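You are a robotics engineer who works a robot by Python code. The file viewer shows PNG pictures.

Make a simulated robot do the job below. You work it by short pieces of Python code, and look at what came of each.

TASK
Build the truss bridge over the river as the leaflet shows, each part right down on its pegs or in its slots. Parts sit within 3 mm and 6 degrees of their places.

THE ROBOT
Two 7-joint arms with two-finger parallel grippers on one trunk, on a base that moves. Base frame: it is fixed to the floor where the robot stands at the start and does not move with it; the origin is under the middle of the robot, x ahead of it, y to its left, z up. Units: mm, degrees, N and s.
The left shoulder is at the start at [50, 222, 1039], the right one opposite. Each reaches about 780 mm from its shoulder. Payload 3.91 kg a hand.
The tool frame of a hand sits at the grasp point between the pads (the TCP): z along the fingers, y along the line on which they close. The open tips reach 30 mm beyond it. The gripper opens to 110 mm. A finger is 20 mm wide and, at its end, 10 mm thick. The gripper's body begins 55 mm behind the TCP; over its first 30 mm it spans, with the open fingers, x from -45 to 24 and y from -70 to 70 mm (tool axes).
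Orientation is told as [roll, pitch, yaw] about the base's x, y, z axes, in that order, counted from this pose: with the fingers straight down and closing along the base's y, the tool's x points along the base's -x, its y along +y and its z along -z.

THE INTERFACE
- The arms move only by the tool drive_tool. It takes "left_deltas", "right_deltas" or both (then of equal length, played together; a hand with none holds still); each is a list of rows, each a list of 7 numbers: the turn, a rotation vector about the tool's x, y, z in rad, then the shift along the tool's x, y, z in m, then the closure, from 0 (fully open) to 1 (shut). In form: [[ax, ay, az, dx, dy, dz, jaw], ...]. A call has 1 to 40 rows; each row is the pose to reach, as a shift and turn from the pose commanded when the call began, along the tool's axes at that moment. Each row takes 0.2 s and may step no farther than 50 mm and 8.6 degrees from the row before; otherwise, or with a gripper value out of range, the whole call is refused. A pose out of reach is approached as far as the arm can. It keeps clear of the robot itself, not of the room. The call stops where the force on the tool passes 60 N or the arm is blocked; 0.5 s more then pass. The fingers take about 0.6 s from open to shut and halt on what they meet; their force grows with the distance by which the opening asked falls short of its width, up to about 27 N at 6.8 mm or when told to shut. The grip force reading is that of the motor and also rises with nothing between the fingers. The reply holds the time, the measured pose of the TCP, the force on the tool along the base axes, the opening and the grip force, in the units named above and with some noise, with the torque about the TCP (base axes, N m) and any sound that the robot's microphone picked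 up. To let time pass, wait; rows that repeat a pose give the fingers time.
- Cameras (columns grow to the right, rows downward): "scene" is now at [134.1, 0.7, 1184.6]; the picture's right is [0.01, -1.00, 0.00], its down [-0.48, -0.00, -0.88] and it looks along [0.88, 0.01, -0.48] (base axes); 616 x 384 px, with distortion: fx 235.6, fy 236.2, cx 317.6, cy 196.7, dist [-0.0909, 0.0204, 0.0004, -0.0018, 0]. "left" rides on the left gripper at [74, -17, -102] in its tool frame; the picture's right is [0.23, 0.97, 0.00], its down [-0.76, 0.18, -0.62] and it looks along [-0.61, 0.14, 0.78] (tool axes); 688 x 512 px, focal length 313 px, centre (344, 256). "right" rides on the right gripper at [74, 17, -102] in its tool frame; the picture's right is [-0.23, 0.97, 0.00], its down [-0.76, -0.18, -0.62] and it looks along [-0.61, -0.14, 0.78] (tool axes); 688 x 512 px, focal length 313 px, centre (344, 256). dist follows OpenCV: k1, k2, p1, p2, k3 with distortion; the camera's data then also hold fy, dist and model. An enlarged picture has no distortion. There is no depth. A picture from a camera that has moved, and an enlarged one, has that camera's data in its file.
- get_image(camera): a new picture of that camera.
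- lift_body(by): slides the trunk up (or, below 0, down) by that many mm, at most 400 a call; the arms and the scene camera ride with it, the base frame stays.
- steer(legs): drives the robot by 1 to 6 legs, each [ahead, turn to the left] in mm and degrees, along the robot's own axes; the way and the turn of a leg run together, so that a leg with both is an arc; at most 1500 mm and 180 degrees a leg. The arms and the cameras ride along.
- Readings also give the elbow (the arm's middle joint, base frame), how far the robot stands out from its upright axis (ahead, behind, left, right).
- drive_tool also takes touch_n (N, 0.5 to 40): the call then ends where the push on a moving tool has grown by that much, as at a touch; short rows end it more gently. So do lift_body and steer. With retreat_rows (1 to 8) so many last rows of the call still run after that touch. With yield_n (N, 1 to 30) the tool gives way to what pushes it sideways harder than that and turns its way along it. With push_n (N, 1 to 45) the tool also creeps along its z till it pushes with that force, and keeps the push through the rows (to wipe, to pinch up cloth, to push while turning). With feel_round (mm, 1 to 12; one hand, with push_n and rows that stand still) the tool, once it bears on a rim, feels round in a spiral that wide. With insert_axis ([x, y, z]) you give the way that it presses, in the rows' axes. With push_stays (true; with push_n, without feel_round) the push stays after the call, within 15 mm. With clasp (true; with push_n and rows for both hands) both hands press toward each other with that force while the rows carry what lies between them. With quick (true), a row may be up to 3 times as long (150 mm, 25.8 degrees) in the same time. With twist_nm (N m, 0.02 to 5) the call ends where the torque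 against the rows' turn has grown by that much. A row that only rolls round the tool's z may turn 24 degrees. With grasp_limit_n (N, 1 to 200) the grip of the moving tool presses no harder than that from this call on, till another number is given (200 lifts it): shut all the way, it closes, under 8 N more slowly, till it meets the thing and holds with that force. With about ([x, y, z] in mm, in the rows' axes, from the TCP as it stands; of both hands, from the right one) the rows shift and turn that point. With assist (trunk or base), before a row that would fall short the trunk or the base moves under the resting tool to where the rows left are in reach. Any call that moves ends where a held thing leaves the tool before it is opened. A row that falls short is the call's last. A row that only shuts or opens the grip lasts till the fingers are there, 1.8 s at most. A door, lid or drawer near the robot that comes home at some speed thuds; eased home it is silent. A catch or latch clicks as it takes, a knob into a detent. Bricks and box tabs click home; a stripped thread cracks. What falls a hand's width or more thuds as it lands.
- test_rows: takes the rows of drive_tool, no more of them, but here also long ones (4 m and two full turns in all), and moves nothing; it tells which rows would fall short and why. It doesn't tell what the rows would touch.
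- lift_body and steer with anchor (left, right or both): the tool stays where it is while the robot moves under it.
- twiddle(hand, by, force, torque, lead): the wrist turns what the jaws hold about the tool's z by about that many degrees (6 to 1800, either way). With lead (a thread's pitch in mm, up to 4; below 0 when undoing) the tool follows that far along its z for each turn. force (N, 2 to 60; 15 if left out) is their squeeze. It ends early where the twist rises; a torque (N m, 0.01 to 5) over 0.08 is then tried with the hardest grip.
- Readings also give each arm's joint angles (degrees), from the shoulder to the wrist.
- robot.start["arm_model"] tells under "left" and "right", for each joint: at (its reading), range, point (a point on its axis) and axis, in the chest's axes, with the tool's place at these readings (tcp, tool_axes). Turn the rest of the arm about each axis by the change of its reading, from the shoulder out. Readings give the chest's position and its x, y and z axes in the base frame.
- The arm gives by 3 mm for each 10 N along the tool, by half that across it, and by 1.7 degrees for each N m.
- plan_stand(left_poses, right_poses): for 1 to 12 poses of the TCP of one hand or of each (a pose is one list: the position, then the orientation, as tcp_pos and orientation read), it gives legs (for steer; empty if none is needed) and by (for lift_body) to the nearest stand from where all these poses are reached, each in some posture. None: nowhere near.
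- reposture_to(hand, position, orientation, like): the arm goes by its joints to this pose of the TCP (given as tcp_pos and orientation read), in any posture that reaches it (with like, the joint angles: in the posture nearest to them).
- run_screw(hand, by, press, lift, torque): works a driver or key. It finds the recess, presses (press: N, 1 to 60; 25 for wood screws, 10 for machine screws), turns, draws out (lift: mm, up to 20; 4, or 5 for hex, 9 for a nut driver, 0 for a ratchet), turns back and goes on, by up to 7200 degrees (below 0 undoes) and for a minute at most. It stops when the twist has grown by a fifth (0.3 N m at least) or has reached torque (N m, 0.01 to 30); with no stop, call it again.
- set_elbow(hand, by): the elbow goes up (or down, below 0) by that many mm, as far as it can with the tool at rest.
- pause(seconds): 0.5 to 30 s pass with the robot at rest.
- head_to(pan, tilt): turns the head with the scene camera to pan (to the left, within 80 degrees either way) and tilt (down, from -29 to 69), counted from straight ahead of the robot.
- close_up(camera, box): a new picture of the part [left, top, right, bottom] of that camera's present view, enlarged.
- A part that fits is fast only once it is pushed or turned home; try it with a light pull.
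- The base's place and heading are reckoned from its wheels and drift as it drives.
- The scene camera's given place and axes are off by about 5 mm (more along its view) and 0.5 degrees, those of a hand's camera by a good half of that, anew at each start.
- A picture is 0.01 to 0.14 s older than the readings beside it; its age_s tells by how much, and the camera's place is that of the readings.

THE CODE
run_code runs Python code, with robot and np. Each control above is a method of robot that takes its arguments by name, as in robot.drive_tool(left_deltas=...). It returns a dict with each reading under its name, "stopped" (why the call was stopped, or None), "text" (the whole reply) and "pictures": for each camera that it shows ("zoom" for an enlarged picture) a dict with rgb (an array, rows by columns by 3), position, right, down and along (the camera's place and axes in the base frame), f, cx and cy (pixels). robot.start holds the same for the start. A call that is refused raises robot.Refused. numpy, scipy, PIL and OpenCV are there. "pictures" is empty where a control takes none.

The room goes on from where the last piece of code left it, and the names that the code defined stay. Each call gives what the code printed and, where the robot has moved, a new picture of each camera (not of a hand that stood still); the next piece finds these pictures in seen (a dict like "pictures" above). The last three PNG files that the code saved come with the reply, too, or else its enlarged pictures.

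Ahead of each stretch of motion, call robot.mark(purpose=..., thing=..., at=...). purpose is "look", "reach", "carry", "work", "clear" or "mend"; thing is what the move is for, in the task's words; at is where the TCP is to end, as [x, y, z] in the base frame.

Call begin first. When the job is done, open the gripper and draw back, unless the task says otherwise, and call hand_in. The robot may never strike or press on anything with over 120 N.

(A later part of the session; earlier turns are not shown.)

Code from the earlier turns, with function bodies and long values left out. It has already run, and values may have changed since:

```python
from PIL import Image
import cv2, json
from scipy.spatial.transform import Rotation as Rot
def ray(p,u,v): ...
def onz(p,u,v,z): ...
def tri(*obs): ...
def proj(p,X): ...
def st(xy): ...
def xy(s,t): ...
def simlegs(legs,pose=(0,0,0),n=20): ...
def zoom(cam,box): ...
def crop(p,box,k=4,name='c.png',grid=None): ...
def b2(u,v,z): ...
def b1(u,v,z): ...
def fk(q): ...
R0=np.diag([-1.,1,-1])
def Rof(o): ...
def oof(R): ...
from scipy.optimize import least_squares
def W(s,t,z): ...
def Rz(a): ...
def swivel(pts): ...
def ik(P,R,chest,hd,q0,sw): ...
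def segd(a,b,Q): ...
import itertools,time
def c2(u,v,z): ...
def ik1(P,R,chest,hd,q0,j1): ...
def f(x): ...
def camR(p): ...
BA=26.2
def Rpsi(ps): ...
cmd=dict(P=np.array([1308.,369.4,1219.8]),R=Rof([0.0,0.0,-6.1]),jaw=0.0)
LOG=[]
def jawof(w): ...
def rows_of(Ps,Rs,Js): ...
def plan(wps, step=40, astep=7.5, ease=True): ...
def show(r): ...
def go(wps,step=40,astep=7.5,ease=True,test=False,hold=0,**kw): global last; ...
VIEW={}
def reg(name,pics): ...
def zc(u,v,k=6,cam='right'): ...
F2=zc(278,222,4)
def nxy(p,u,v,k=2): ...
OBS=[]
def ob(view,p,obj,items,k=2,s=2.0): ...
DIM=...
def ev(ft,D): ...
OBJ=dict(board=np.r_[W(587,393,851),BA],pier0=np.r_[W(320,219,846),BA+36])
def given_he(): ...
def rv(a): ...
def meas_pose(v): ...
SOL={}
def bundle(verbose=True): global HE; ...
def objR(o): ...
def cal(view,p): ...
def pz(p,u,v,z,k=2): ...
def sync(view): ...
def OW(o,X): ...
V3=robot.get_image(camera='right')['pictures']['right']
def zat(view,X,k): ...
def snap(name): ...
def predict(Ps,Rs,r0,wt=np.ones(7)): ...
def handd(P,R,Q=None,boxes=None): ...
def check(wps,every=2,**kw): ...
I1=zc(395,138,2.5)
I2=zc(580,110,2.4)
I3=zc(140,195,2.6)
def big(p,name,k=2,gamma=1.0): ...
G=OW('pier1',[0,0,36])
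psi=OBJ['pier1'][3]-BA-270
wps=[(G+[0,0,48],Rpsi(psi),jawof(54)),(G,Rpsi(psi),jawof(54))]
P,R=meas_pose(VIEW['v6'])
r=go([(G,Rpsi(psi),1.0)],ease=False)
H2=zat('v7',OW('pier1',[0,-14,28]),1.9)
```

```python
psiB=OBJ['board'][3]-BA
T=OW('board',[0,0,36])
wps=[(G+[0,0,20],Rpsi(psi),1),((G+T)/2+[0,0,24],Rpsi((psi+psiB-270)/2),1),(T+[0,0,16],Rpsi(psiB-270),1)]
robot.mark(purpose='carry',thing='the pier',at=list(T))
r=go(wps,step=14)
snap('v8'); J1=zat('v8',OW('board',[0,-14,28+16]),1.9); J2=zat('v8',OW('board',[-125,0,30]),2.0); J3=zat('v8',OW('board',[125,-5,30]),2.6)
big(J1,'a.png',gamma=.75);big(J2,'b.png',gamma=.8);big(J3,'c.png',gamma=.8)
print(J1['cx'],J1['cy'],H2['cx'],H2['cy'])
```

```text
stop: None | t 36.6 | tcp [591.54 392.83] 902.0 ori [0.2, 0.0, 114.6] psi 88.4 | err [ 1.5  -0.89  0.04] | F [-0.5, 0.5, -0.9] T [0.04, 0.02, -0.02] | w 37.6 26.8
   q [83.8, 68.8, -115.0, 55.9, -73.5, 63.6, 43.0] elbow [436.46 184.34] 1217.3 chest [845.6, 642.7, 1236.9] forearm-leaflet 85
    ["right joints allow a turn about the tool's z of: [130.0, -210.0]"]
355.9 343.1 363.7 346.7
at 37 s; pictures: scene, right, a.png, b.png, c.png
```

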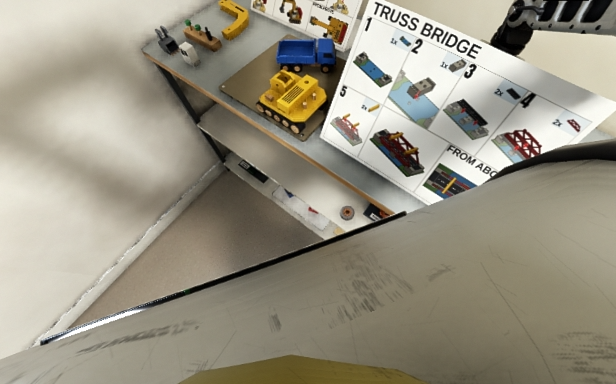

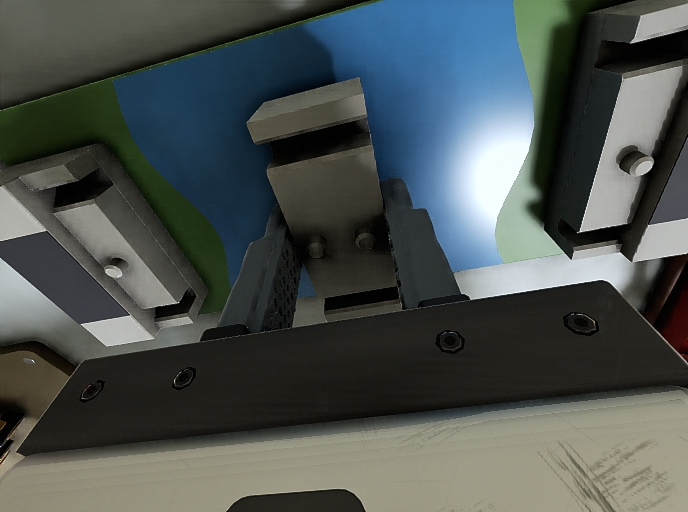

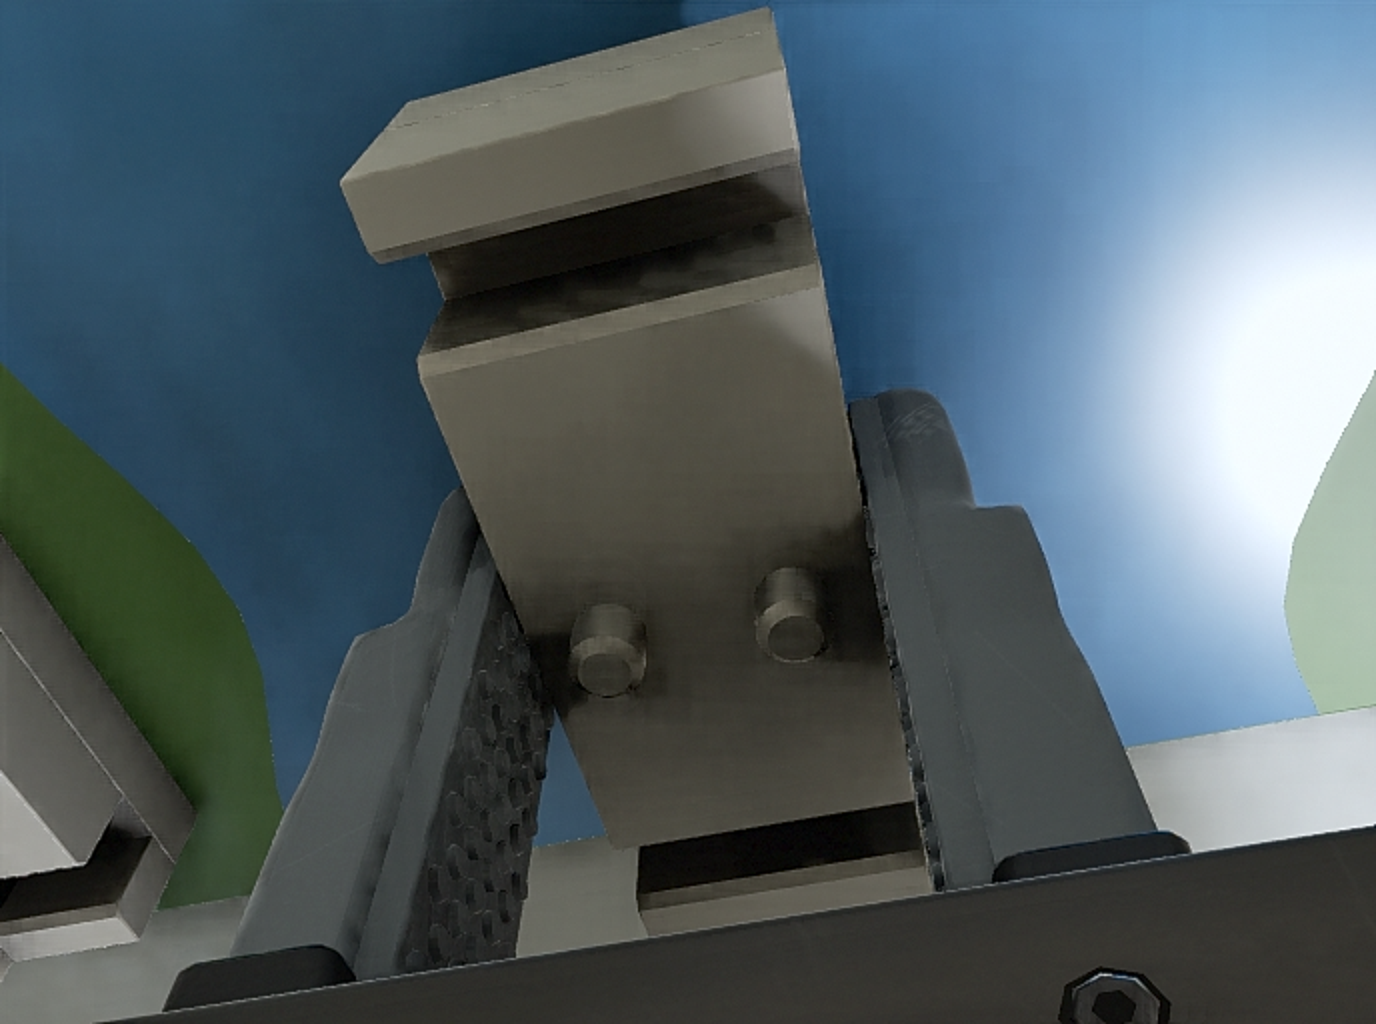

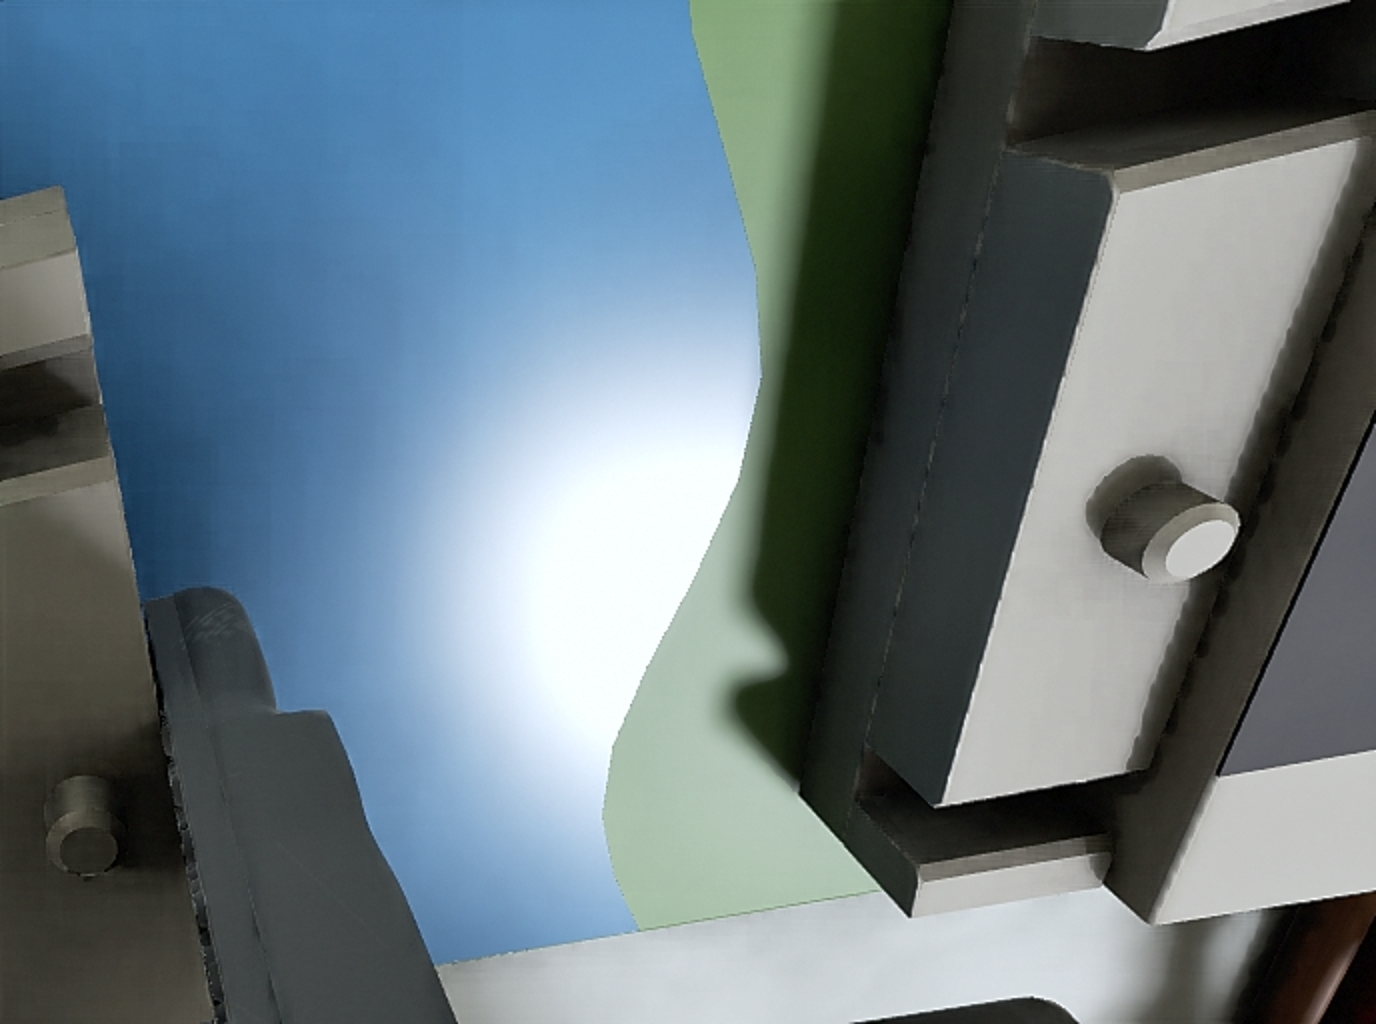

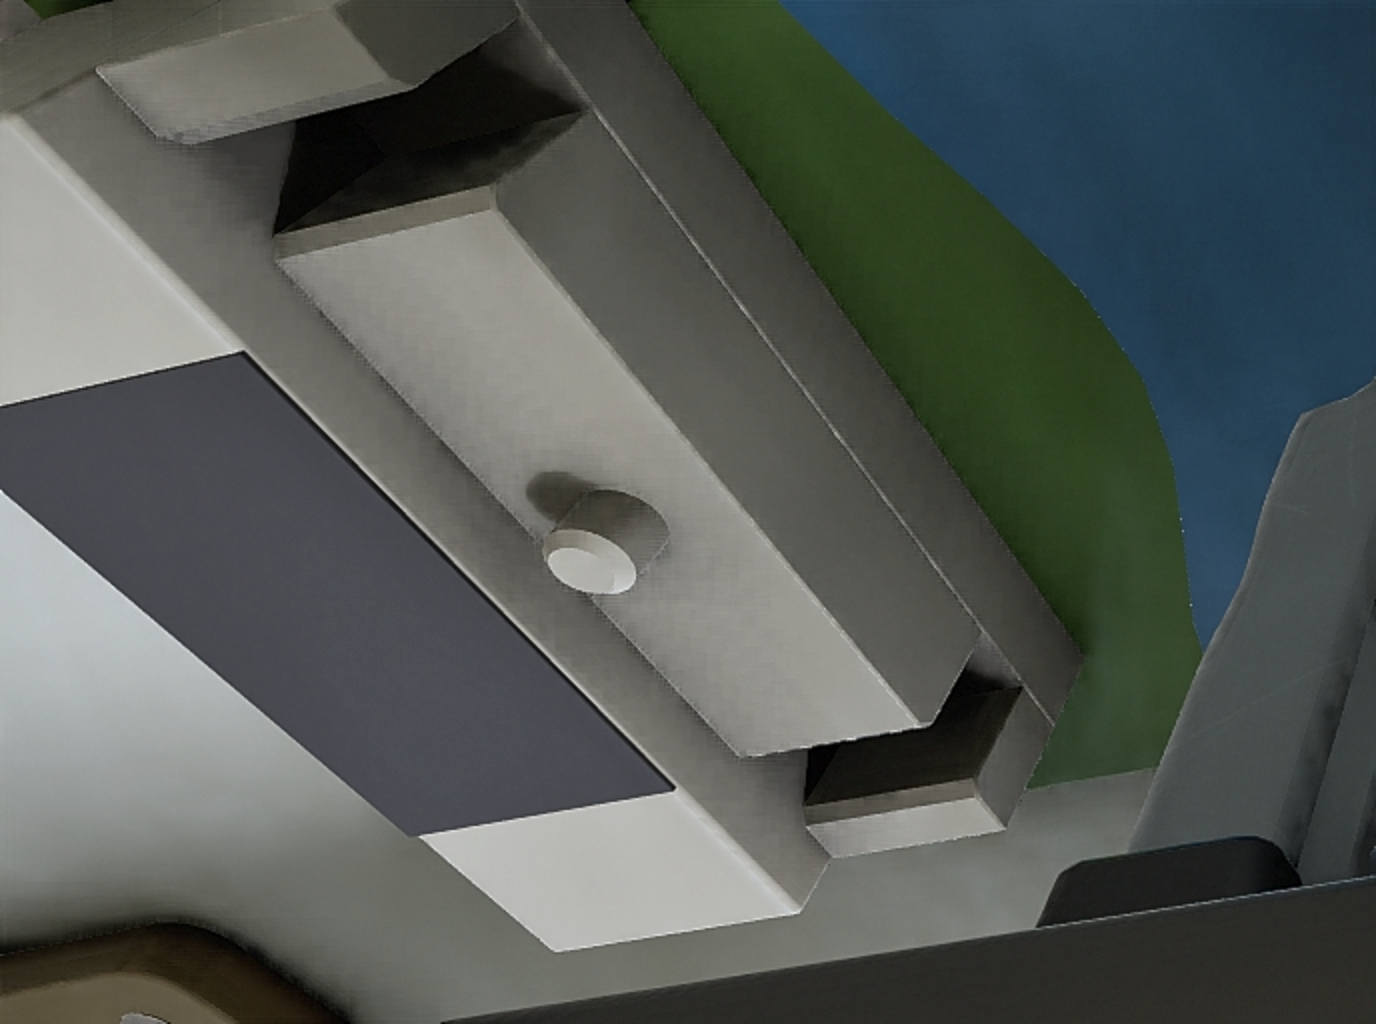

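```python
OBJ['h_pier']=np.array([0,0,-36,-90,0,0.])
ob('v8',J1,'h_pier',[(('pp',0,'Hp'),(605,674)),(('-pp',0,'Hp'),(795,638)),(('-pw','-wa','H1'),(785,67)),(('pw','-wa','H1'),(340,182)),(('-pw','-ps','H1'),(823,286)),(('pw','-ps','H1'),(420,379)),(('pw','-wa',0),(407,102)),(('-pw','-wa',0),(772,7))],s=2.5)
ob('v8',J2,'board',[(('-xp',0,'Hp'),(1200,550)),(('-xi','wr','H2'),(1221,776)),(('-xl','wa','H1'),(912,918)),(('-xl','wa',0),(799,792))],s=2.5)
ob('v8',J3,'board',[(('xp',0,'Hp'),(580,570)),(('xi','-wr','H2'),(243,351)),(('xo','wr','H2'),(412,838)),(('xi','wr','H2'),(676,791)),(('xl','wa','H1'),(1007,829)),(('xl','wa',0),(1086,655))],s=2.5)
bundle(False)
def held(view,o):
    P,R=SOL['T'][view]; return P+R@R0@OBJ[o][:3], R@R0@objR(OBJ[o])
def inboard(P,R):
    Rb=objR(OBJ['board']); return Rb.T@(P-OBJ['board'][:3]), Rot.from_matrix(Rb.T@R).as_euler('xyz',degrees=True)
def tool_for(o,X,yaw=0):
    Ro=objR(OBJ['board'])@Rz(yaw); R=Ro@objR(OBJ[o]).T@R0.T; return OW('board',X)-R@R0@OBJ[o][:3],R
print(OBJ['h_pier'],inboard(*held('v8','h_pier')))
```

```text
rms 0.52 HE [-2.43  0.83  5.03 -0.08 -0.01  0.  ] sd [0.35 0.25 0.54 0.05 0.07 0.08] th [ 71.45  17.87 -97.02]
  bad ('v1', 'board', ('-xo', 'wa', 'H2-.3')) [-1.95  1.19]
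[ -0.43   0.07 -34.86 -90.     0.03   0.02] (array([ 2.04, -1.56, 16.88]), array([0.05, 0.16, 0.03]))
at 37 s; pictures: none, as the robot has not moved
```

```python
def rezoom(p):
    k=p['f']/313.; l=344-p['cx']/k; t=256-p['cy']/k
    return zoom('right',[max(l,0),max(t,0),min(l+688/k,688),min(t+512/k,512)])
def gray(p): return cv2.cvtColor(p['rgb'],cv2.COLOR_RGB2GRAY)
def track(p,q,u,v,h=18,s=14):
    a=gray(p).astype(np.float32);b=gray(q).astype(np.float32)
    T=cv2.getRectSubPix(a,(2*h+1,2*h+1),(u-.5,v-.5)); S_=cv2.getRectSubPix(b,(2*(h+s)+1,2*(h+s)+1),(u-.5,v-.5))
    m=cv2.matchTemplate(S_,T,cv2.TM_CCOEFF_NORMED); j,i=np.unravel_index(m[1:-1,1:-1].argmax(),m[1:-1,1:-1].shape);i+=1;j+=1
    dx=(m[j,i-1]-m[j,i+1])/(2*(m[j,i-1]+m[j,i+1]-2*m[j,i]));dy=(m[j-1,i]-m[j+1,i])/(2*(m[j-1,i]+m[j+1,i]-2*m[j,i]))
    return np.array([i-s+dx,j-s+dy,m[j,i]])
print(track(J2,rezoom(J2),600,275),track(J3,rezoom(J3),290,285))
last=robot.pause(seconds=0.5); show(last); print(last['right_mean force'])
print(track(J2,rezoom(J2),600,275),track(J3,rezoom(J3),290,285))
```

```text
[0.08 0.09 1.  ] [0.01 0.01 1.  ]
stop: None | t 37.1 | tcp [591.27 392.7 ] 902.0 ori [0.2, 0.0, 114.6] psi 88.4 | err [ 1.2  -0.89  0.04] | F [0.2, -0.6, -0.8] T [-0.04, 0.0, 0.0] | w 37.6 26.8
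   q [83.8, 68.9, -115.1, 55.9, -73.5, 63.5, 43.0] elbow [436.6  185.41] 1213.1 chest [845.5, 642.7, 1236.9] forearm-leaflet 83
[0.02, 0.13, -0.85]
[-1.54  1.26  0.99] [-1.7  -0.43  0.98]
at 37 s; pictures: scene, 255_zoom.png, 257_zoom.png, 258_zoom.png
```

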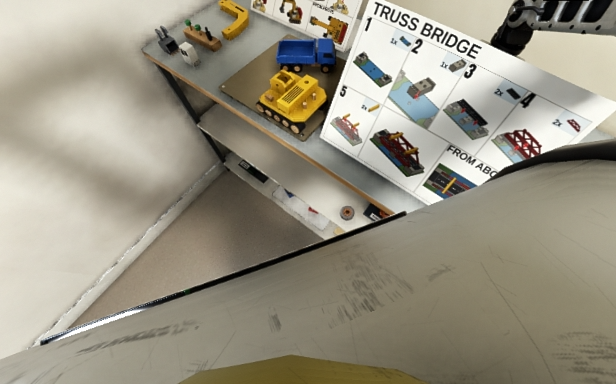

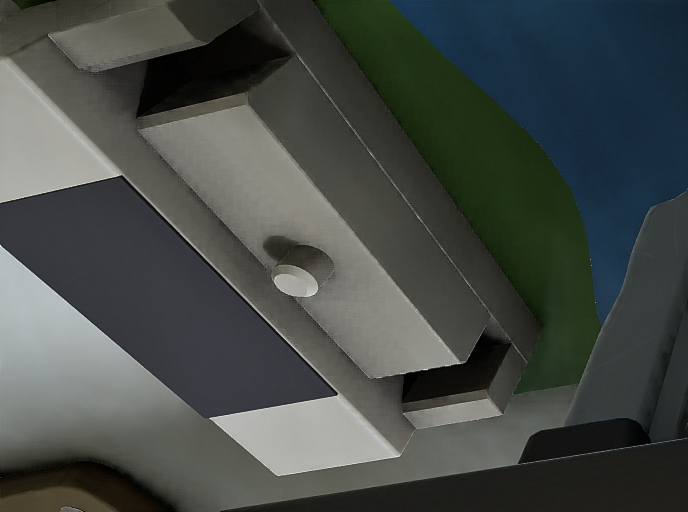

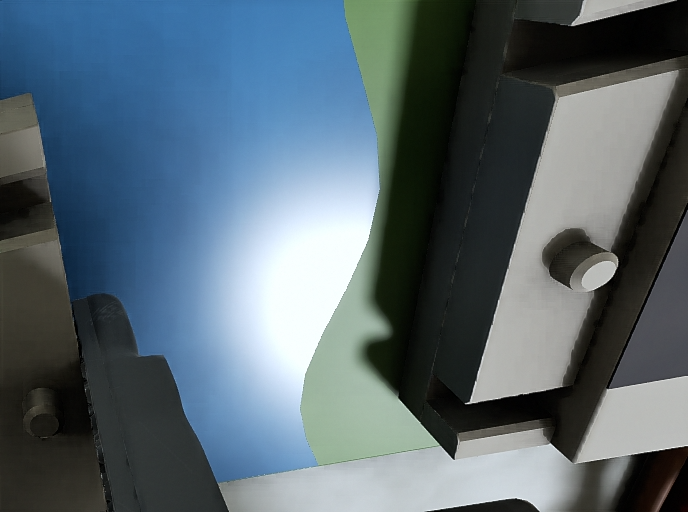

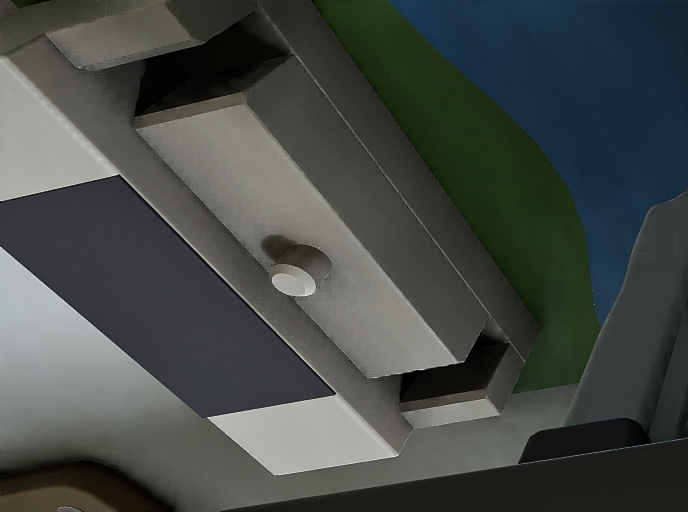

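```python
def tiny(): Image.new('RGB',(8,8)).save('t.png')
def Kof(p): return np.array([[p['f'],0,p['cx']-.5],[0,p['f'],p['cy']-.5],[0,0,1]])
def Hplane(p,z):
    M=np.array([p['right'],p['down'],p['along']]); return Kof(p)@M@np.c_[[1,0,0],[0,1,0],np.array([0,0,z])-p['position']]
def match(ref,new,X,h=16,s=22):
    u,v=proj(new,X)[0]; H=Hplane(ref,X[2])@np.linalg.inv(Hplane(new,X[2]))@np.array([[1,0,u-.5-h],[0,1,v-.5-h],[0,0,1]])
    T=cv2.warpPerspective(np.sqrt(gray(ref).astype(np.float32)),H,(2*h+1,2*h+1),flags=cv2.INTER_LINEAR|cv2.WARP_INVERSE_MAP,borderMode=cv2.BORDER_REPLICATE)
    S_=cv2.getRectSubPix(np.sqrt(gray(new).astype(np.float32)),(2*(h+s)+1,2*(h+s)+1),(u-.5,v-.5))
    m=cv2.matchTemplate(S_,T,cv2.TM_CCOEFF_NORMED); j,i=np.unravel_index(m[1:-1,1:-1].argmax(),m[1:-1,1:-1].shape);i+=1;j+=1
    dx=(m[j,i-1]-m[j,i+1])/(2*(m[j,i-1]+m[j,i+1]-2*m[j,i])-1e-9);dy=(m[j-1,i]-m[j+1,i])/(2*(m[j-1,i]+m[j+1,i]-2*m[j,i])-1e-9)
    return np.array([u+i-s+np.clip(dx,-1,1),v+j-s+np.clip(dy,-1,1)]),m[j,i]
EXTRA=[]  # (view, board-frame point)
def locate(name,skip=lambda X:False,nmax=14,thr=.8):
    base=VIEW[name]['pics'][0] if name in VIEW else snap(name)
    SOL['T'].pop(name,None); cb=cal(name,base); cand={}
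    for v,Xb in [(o[0],ev(o[2],dict(DIM))) for o in OBS if o[1]=='board']+EXTRA:
        if v==name or skip(Xb): continue
        X=OW('board',Xb); u,w=proj(cb,X)[0]
        if not(8<u<680 and 8<w<345-(u-80)*.148) or (X-cb['position'])@cb['along']<10: continue
        ps=[cal(v,p) for p in VIEW[v]['pics']]; ps=[p for p in ps if (proj(p,X)[0]>12).all() and (proj(p,X)[0]<[676,500]).all() and p['f']>400]
        if not ps: continue
        p=max(ps,key=lambda p:p['f']); a=p['position']-X;b=cb['position']-X; d=np.linalg.norm(a/np.linalg.norm(a)-b/np.linalg.norm(b))+abs(np.log(np.linalg.norm(a)/np.linalg.norm(b)))*.1
        k=tuple(np.round(Xb))
        if k not in cand or d<cand[k][0]: cand[k]=(d,p,X)
    M=[];zs=[]
    for k,(d,p,X) in sorted(cand.items(),key=lambda x:x[1][0])[:nmax]:
        z=[q for q in zs if (proj(q,X)[0]>40).all() and (proj(q,X)[0]<[648,472]).all()]
        if z: z=z[0]
        else: z=cal(name,zat(name,X,2.6)); zs.append(z)
        uv,c=match(p,z,X)
        if c>thr: M.append((X,nxy(z,*uv,k=1),z['f'],k,c))
    P0_,R0_=meas_pose(VIEW[name])
    def f(x):
        P=P0_+x[:3];R=rv(x[3:])@R0_; res=[x[:3]/1.0,x[3:]/.08]
        for X,m,ff,k,c in M:
            q=SOL['Rh'].T@(R.T@(X-P)-SOL['th']); res.append((q[:2]/q[2]-m)*ff/.6)
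        return np.concatenate(res)
    s=least_squares(f,np.zeros(6),loss='soft_l1'); s=least_squares(f,s.x,loss='cauchy',f_scale=1.5); e=np.linalg.norm(s.fun[6:].reshape(-1,2),axis=1)*.6
    SOL['T'][name]=(P0_+s.x[:3],rv(s.x[3:])@R0_); print('locate',name,s.x,'res px',e.round(1))
    return SOL['T'][name]
t0=time.time();locate('v9');print(time.time()-t0)
print(inboard(*held('v9','h_pier'))); tiny()
```

```text
locate v9 [ 0.18  0.46 -0.37 -0.    0.01  0.03] res px [0.1 0.1 0.7 0.3 0.1 0.4 0.9 0.2 0.7 0.9 0.6]
3.8972508907318115
(array([ 1.8 , -1.46, 16.82]), array([0.06, 0.16, 0.1 ]))
at 37 s; pictures: t.png
```

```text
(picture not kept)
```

```python
sync('v9')
P,R=tool_for('h_pier',[0,0,12.5]); r=go([(P,R,1)],step=4,ease=False)
last=robot.pause(seconds=0.5); locate('v10'); e=inboard(*held('v10','h_pier')); print(e)
tiny()
if np.abs(e[0][:2]).max()<0.9:
    sync('v10')
    P1,R=tool_for('h_pier',[0,0,10.8]); P2,_=tool_for('h_pier',[0,0,-2.5])
    r=go([(P1,R,1),(P2,R,1)],step=1.8,ease=False,touch_n=6)
    locate('v11'); print(inboard(*held('v11','h_pier')))
    K1=rezoom(J1); big(K1,'a.png',gamma=.75); print(track(J1,K1,170,91),track(J1,K1,302,337),track(J1,K1,410,143))
```

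```text
stop: None | t 38.0 | tcp [589.87 390.56] 897.8 ori [0.1, 0.0, 114.6] psi 88.4 | err [-0.76  0.14  0.47] | F [-0.5, -0.4, -0.5] T [0.02, 0.01, -0.03] | w 37.6 27.3
   q [83.4, 69.3, -115.2, 56.7, -73.7, 62.9, 43.3] elbow [432.94 186.73] 1215.6 chest [845.5, 642.7, 1236.9] forearm-leaflet 84
    ["right joints allow a turn about the tool's z of: [130.0, -210.0]"]
locate v10 [ 0.5   0.18  0.36 -0.02 -0.03  0.03] res px [0.4 0.6 0.1 0.3 0.6 0.3 0.4 0.2 0.1 0.2 0.2 0.2]
(array([-0.33,  0.56, 12.97]), array([0.06, 0.11, 0.08]))
stop: None | t 40.6 | tcp [589.02 390.03] 885.0 ori [-0.2, 0.1, 114.5] psi 88.3 | err [-1.76  0.24  2.67] | F [0.8, 0.5, 4.1] T [0.05, 0.09, 0.02] | w 37.6 27.1
   q [80.7, 68.0, -114.8, 54.7, -72.1, 60.9, 42.2] elbow [440.6  182.03] 1209.1 chest [845.3, 643.2, 1237.1] forearm-leaflet 75
    ["right joints allow a turn about the tool's z of: [130.0, -210.0]"]
locate v11 [-0.29  0.12 -0.21  0.02 -0.    0.09] res px [1.5 0.7 0.4 0.7 0.5 1.  0.4 0.4 0.4 1.8]
(array([-0.31,  0.37,  0.14]), array([-0.04, -0.16, -0.  ]))
[0.09 0.28 0.98] [-0.22 -0.1   0.97] [ 0.09 -0.23  0.99]
at 41 s; pictures: scene, right, t.png, a.png
```

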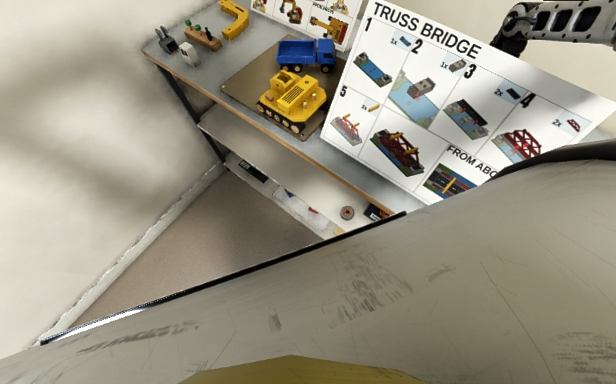

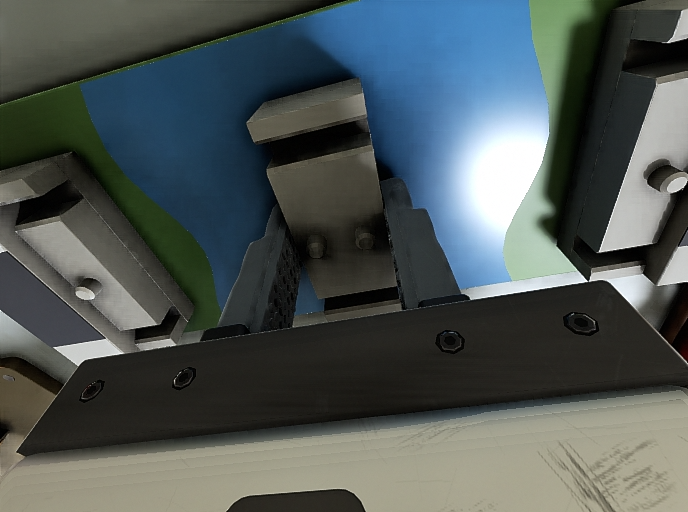

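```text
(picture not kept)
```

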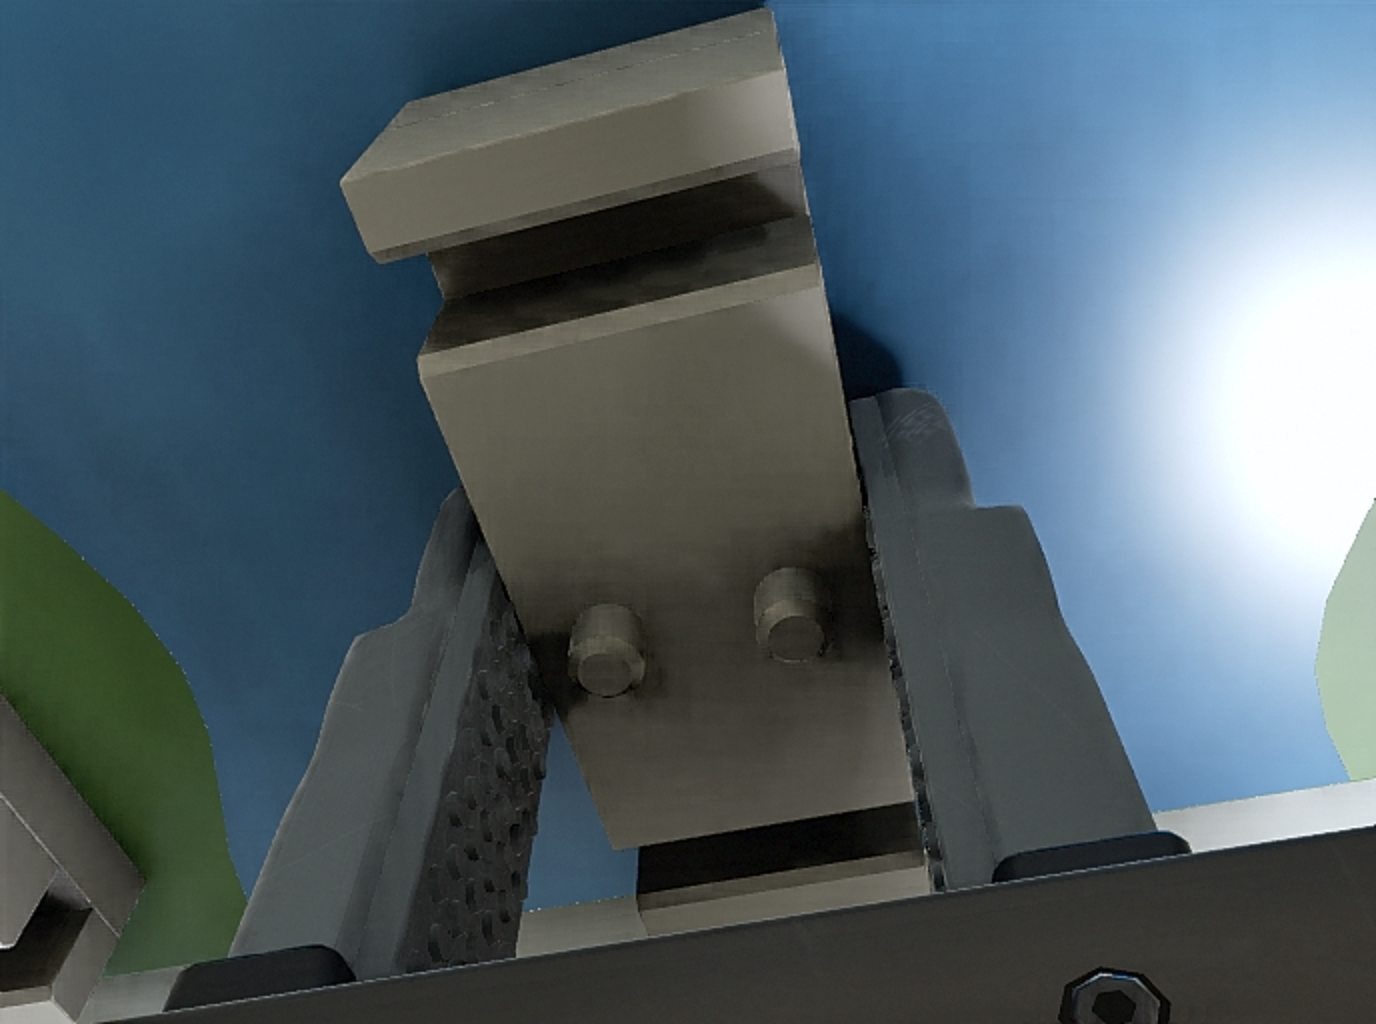

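```python
Pp=cmd['P'].copy(); Rp=cmd['R'].copy()
robot.mark(purpose='clear',thing='the pier',at=list(Pp+[0,0,70]))
r=go([(Pp+[0,0,2],Rp,jawof(56))],ease=False)
r=go([(Pp+[0,0,40],Rp,jawof(62)),(W(572,391,962),Rp,jawof(70))],step=30)
locate('v12')
M1=zat('v12',OW('board',[0,-5,25]),2.7); big(M1,'a.png',gamma=.8)
f2=cal('v2',F2); print('deck2 holes',pz(f2,512,972,852.3),pz(f2,1091,855,852.3),pz(cal('v3',V3),520,128,852.3,1))
```

```text
stop: None | t 41.3 | tcp [589.56 391.19] 882.8 ori [-0.1, 0.1, 114.6] psi 88.4 | err [-0.76 -0.56 -1.53] | F [0.6, 0.2, -0.2] T [-0.01, -0.04, -0.01] | w 55.7 0.1
   q [80.7, 68.0, -114.9, 54.8, -72.1, 60.8, 42.3] elbow [440.6  182.03] 1209.1 chest [845.4, 642.9, 1236.9] forearm-leaflet 75
    ["right joints allow a turn about the tool's z of: [130.0, -210.0]"]
stop: None | t 42.7 | tcp [571.09 390.9 ] 962.3 ori [-0.2, 0.4, 114.5] psi 88.3 | err [-0.86 -0.31  0.3 ] | F [0.0, 0.0, 0.2] T [0.0, 0.02, 0.01] | w 70.6 0.0
   q [96.4, 77.2, -116.9, 65.1, -79.7, 71.6, 45.3] elbow [391.59 175.86] 1238.6 chest [845.5, 642.8, 1237.1] forearm-leaflet 110
    ["right joints allow a turn about the tool's z of: [120.0, -210.0]"]
locate v12 [-0.91  0.44  0.49  0.03  0.08 -0.01] res px [0.2 0.1 0.2 0.3 1.1 1.1 0.7 0.7 0.6 0.8 0.4 0.2 1.3 1.1]
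deck2 holes [227.16 174.79] [229.08 280.66] [228.77 280.59]
at 43 s; pictures: scene, right, a.png
```

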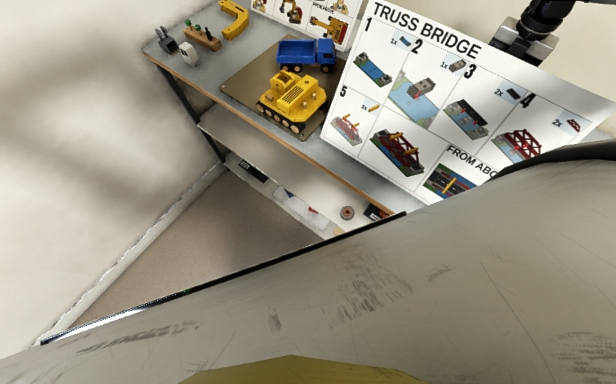

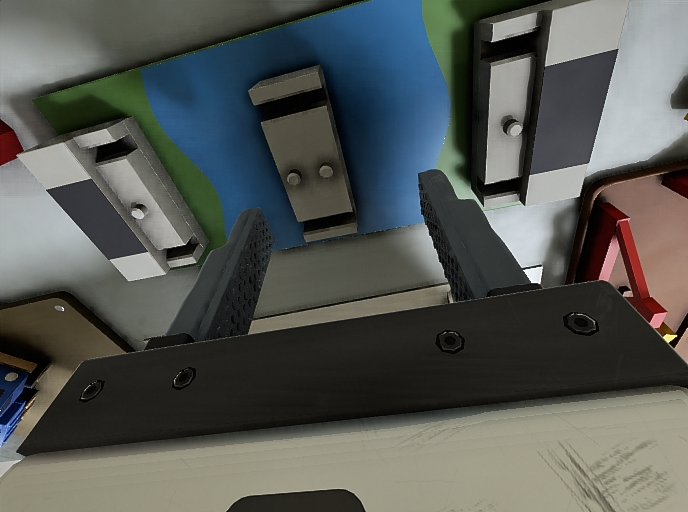

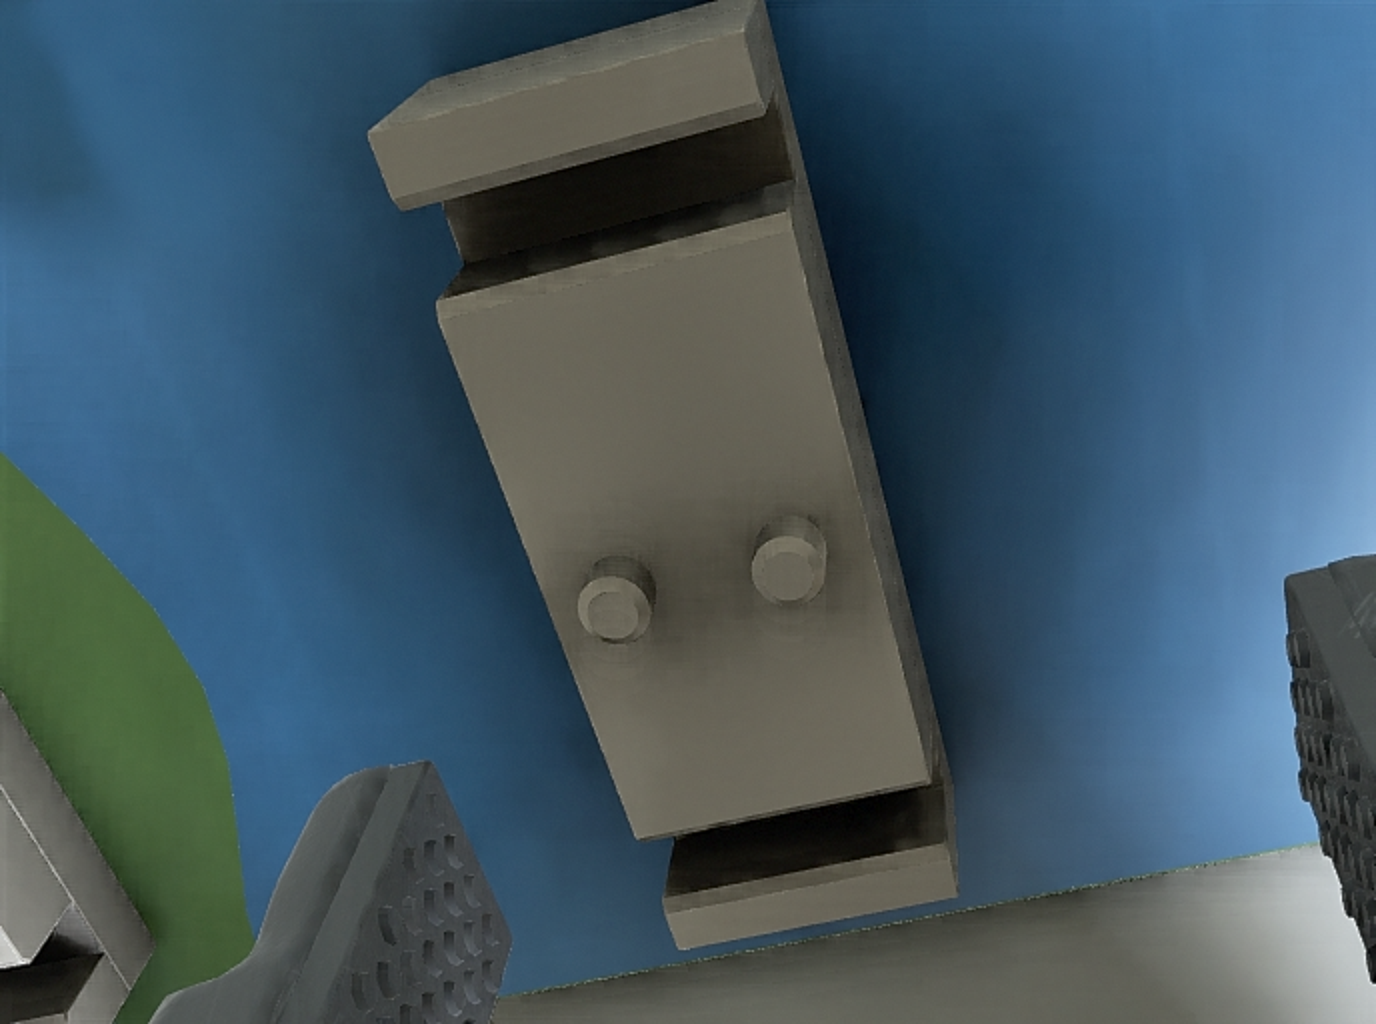

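```python
def fitobj(items,x0,free=None):
    # items: (calibrated picture, feature, (u,v) in the doubled picture)
    x0=np.array(x0,float); free=list(range(len(x0))) if free is None else free
    def f(y):
        x=x0.copy();x[free]=y
        return np.concatenate([proj(p,objR(x)@ev(ft,dict(DIM))+x[:3])[0]*2-uv for p,ft,uv in items])
    s=least_squares(f,x0[free]); x=x0.copy();x[free]=s.x; print('fit res',np.linalg.norm(s.fun.reshape(-1,2),axis=1).round(1)); return x
m1=cal('v12',M1)
PIER=fitobj([(m1,a,b) for a,b in [(('pp',0,'Hp'),(613,615)),(('-pp',0,'Hp'),(785,576)),(('-pw','-wa','H1'),(743,29)),(('pw','-wa','H1'),(366,133)),(('-pw','-ps','H1'),(791,229)),(('pw','-ps','H1'),(439,321)),(('pw','wa','H1'),(678,949)),(('-pw','wa','H1'),(955,897)),(('pw','-wa',0),(430,79))]],OBJ['board'])
print(inboard(PIER[:3],objR(PIER)))
for ft in [('pp',0,'Hp'),('-pp',0,'Hp'),('-pw','-wa','H1'),('pw','-wa','H1'),('pw','wa','H1'),('-pw','wa','H1')]:
    EXTRA.append(('v12',inboard(objR(PIER)@ev(ft,dict(DIM))+PIER[:3],np.eye(3))[0]))
sync('v12')
psi=-269
wps=[(W(490,380,1000),Rpsi(-271),jawof(72)),(W(350,320,1005),Rpsi(-270),jawof(72)),(W(250,245,975),Rpsi(psi),jawof(72)),(W(228,227.7,925),Rpsi(psi),jawof(72))]
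check(wps,every=3); go(wps,test=True)
robot.mark(purpose='reach',thing='the first deck',at=list(W(228,227.7,875)))
r=go(wps); snap('v13')
N1=zat('v13',W(228,242,852),1.9); big(N1,'a.png',gamma=.8)
```

```text
fit res [1.4 1.6 1.6 1.2 1.4 2.1 0.9 2.3 1.4]
(array([-0.57,  0.41,  0.71]), array([ 0. ,  0. , -0.1]))
[553. 390.] 974.0 [  99.   80. -116.   67.  -82.   74.   45.] elbow [377. 172.] 1239.0 upper/fore/hand [133. 112. 154.]
[446. 367.] 1003.0 [ 105.  100. -111.   78.  -91.   84.   37.] elbow [292. 125.] 1222.0 upper/fore/hand [179. 119. 131.]
[341. 314.] 1005.0 [ 104.  120. -103.   89.  -97.   89.   27.] elbow [226.  50.] 1201.0 upper/fore/hand [244. 147.  79.]
[250. 245.] 975.0 [ 102.  138. -103.   95.  -99.   86.   15.] elbow [190. -36.] 1190.0 upper/fore/hand [293. 185. 100.]
[228. 228.] 925.0 [ 105.  141. -111.   92. -102.   79.   11.] elbow [189. -52.] 1174.0 upper/fore/hand [296. 195. 124.]
min [133. 112.  68.]
12 every row is in reach
stop: None | t 45.6 | tcp [228.59 226.27] 920.7 ori [-0.1, -0.3, 117.2] psi 91.0 | err [-0.11  1.54 -4.3 ] | F [0.4, -0.2, -0.1] T [0.0, 0.02, 0.01] | w 70.6 0.1
   q [101.5, 140.0, -112.5, 91.7, -99.4, 75.7, 11.4] elbow [188.36 -51.2 ] 1188.3 chest [845.5, 642.7, 1237.0] forearm-leaflet 195
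    ["right joints allow a turn about the tool's z of: [160.0, -180.0]"]
at 46 s; pictures: scene, right, a.png
```

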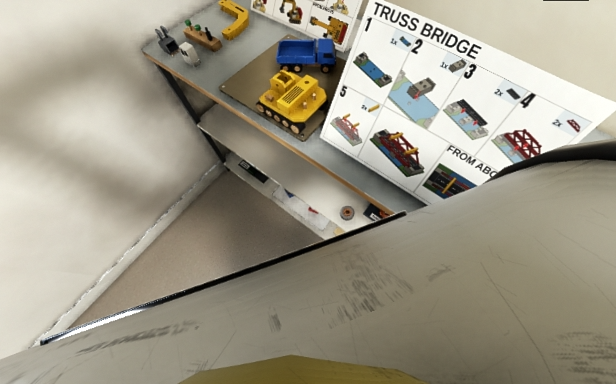

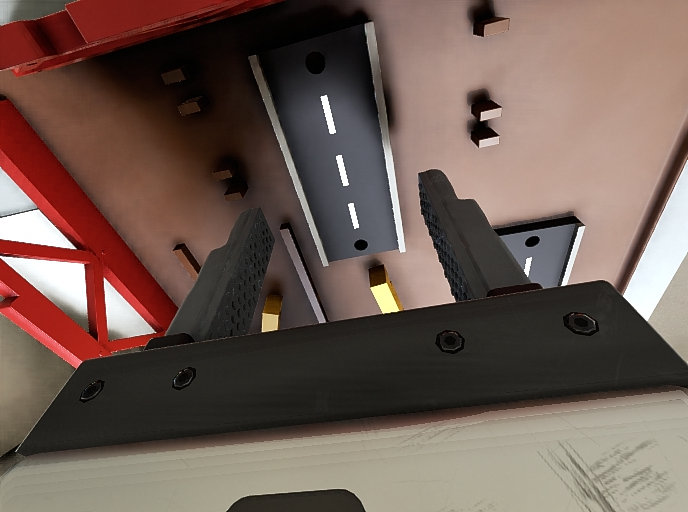

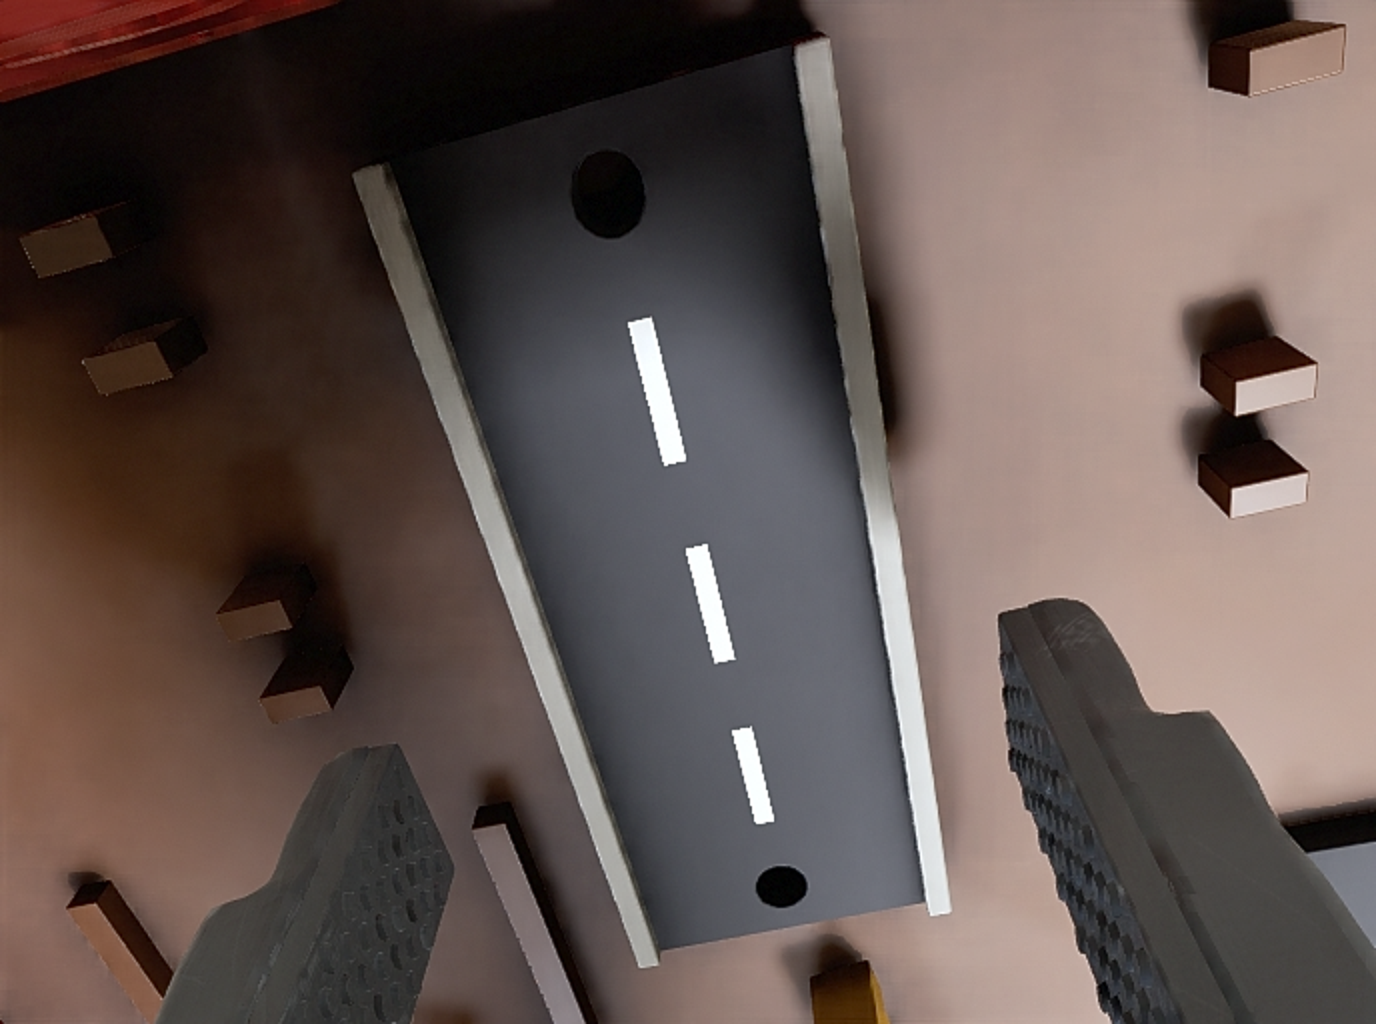

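```python
DIM.update(dz=8,dr=10.5,dl=62.3,dw=26.5,d1=9,d2=20,d3=38)
HO='(xp-pp)/2';NH='-(xp-pp)/2'
def deckpts(hn=None,hf=None,nl=None,nr=None,fl=None,fr=None,dash=[]):
    a=[((NH,0,'dz'),hn),((HO,0,'dz'),hf),(('-dl','-dw','dr'),nl),(('-dl','dw','dr'),nr),(('dl','-dw','dr'),fl),(('dl','dw','dr'),fr)]
    a+=[((x,0,'dz+.2'),uv) for x,uv in zip(['-d3','-d2','-d1','d1','d2','d3'],dash)]
    return [x for x in a if x[1] is not None]
OBJ['deck2']=np.r_[W(228,227.7,844.3),BA+91]
ob('v13',N1,'deck2',deckpts((608,194),(781,886),(352,174),(831,38),(640,967),(952,912),[(640,320),(674,462),(697,547),(724,660),(742,730),(764,822)]),s=2.5)
ob('v2',F2,'deck2',deckpts((1091,855),(512,972),None,None,(388,882),None,[(1013,873),(913,892),(847,907),(748,925),(683,940),(587,959)])+[(('dl','-dw',0),(404,837))],s=2.5)
bundle()
last=robot.pause(seconds=0.5); show(last); snap('v14'); N2=rezoom(N1); print(track(N1,N2,320,160,s=20),track(N1,N2,390,443,s=20)); tiny()
print(meas_pose(VIEW['v14'])[0]-cmd['P'],SOL['T']['v13'][0]-cmd['P'])
```

```text
rms 0.49 HE [-2.53  1.04  5.   -0.08  0.   -0.02] sd [0.35 0.23 0.53 0.05 0.06 0.07] th [ 71.52  17.84 -97.1 ]
  bad ('v1', 'board', ('-xo', 'wa', 'H2-.3')) [-1.97  1.2 ]
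{'L': 159.7, 'Wd': 71.7, 'xo': 157.9, 'xi': 126.1, 'wr': 28.0, 'wa': 49.9, 'xl': 104.2, 'H1': 28.0, 'H2': 36.3, 'xp': 116.1, 'Hp': 35.2, 'yp': 24.0, 'hp': 10.2, 'pw': 18.9, 'pp': 10.0, 'ps': 32.1, 'fo': 0.9, 'H0': 12.6, 'ys1': 33.3, 'ys2': 42.3, 'dz': 7.3, 'dr': 11.4, 'dl': 62.1, 'dw': 28.0, 'd1': 9.0, 'd2': 21.1, 'd3': 39.0}
v2 [ 0.17  0.22 -0.02  0.03  0.01  0.06]
v3 [ 0.27 -0.38 -0.09 -0.01 -0.   -0.01]
v5 [-0.08  0.03 -0.22 -0.02 -0.01 -0.03]
v8 [ 0.23  0.46 -0.39 -0.01 -0.   -0.01]
board (array([590.42, 391.5 ]), np.float64(850.01), np.float64(-1.62), array([], dtype=float64)) sd [0.28 0.3  0.72 0.07]
pier0 (array([323.11, 221.89]), np.float64(844.18), np.float64(35.59), array([], dtype=float64)) sd [0.46 0.37 0.81 0.14]
pier1 (array([541.65, 389.58]), np.float64(849.52), np.float64(4.14), array([], dtype=float64)) sd [0.32 0.32 0.89 0.15]
h_pier [ -0.48   0.06 -34.78 -89.98   0.04   0.02] sd [0.34 0.33 0.76 0.25 0.38 0.45]
deck2 (array([227.7 , 227.83]), np.float64(844.69), np.float64(90.98), array([], dtype=float64)) sd [0.52 0.45 1.07 0.15]
trAtop [384.44 256.1 ] 919.8
trAtop2 [392.72 256.49] 921.2
foot [423.96 239.73] 843.3
dash1b [227.09 236.81] 852.0
dash1 [228.71 219.29] 853.5
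stop: None | t 46.1 | tcp [228.85 226.18] 921.2 ori [-0.1, -0.2, 117.2] psi 91.0 | err [ 0.09  1.74 -3.8 ] | F [-0.3, -0.7, 0.0] T [0.01, -0.02, 0.01] | w 70.6 0.0
   q [101.5, 140.2, -112.3, 91.9, -99.4, 75.8, 11.4] elbow [188.36 -51.2 ] 1188.3 chest [845.5, 642.8, 1236.6] forearm-leaflet 195
[ 0.95 -0.92  1.  ] [ 0.59 -0.94  0.99]
[-0.11  2.38 -3.73] [-0.19  1.56 -4.02]
at 46 s; pictures: scene, t.png
```

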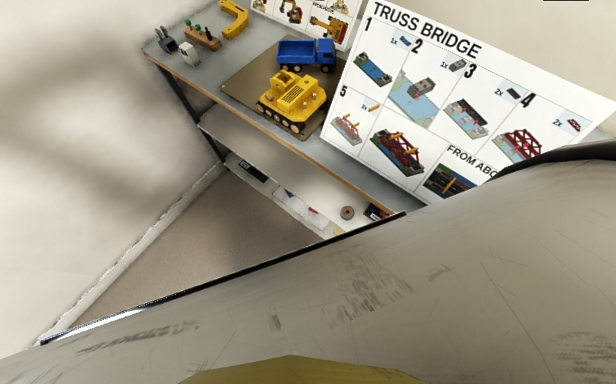

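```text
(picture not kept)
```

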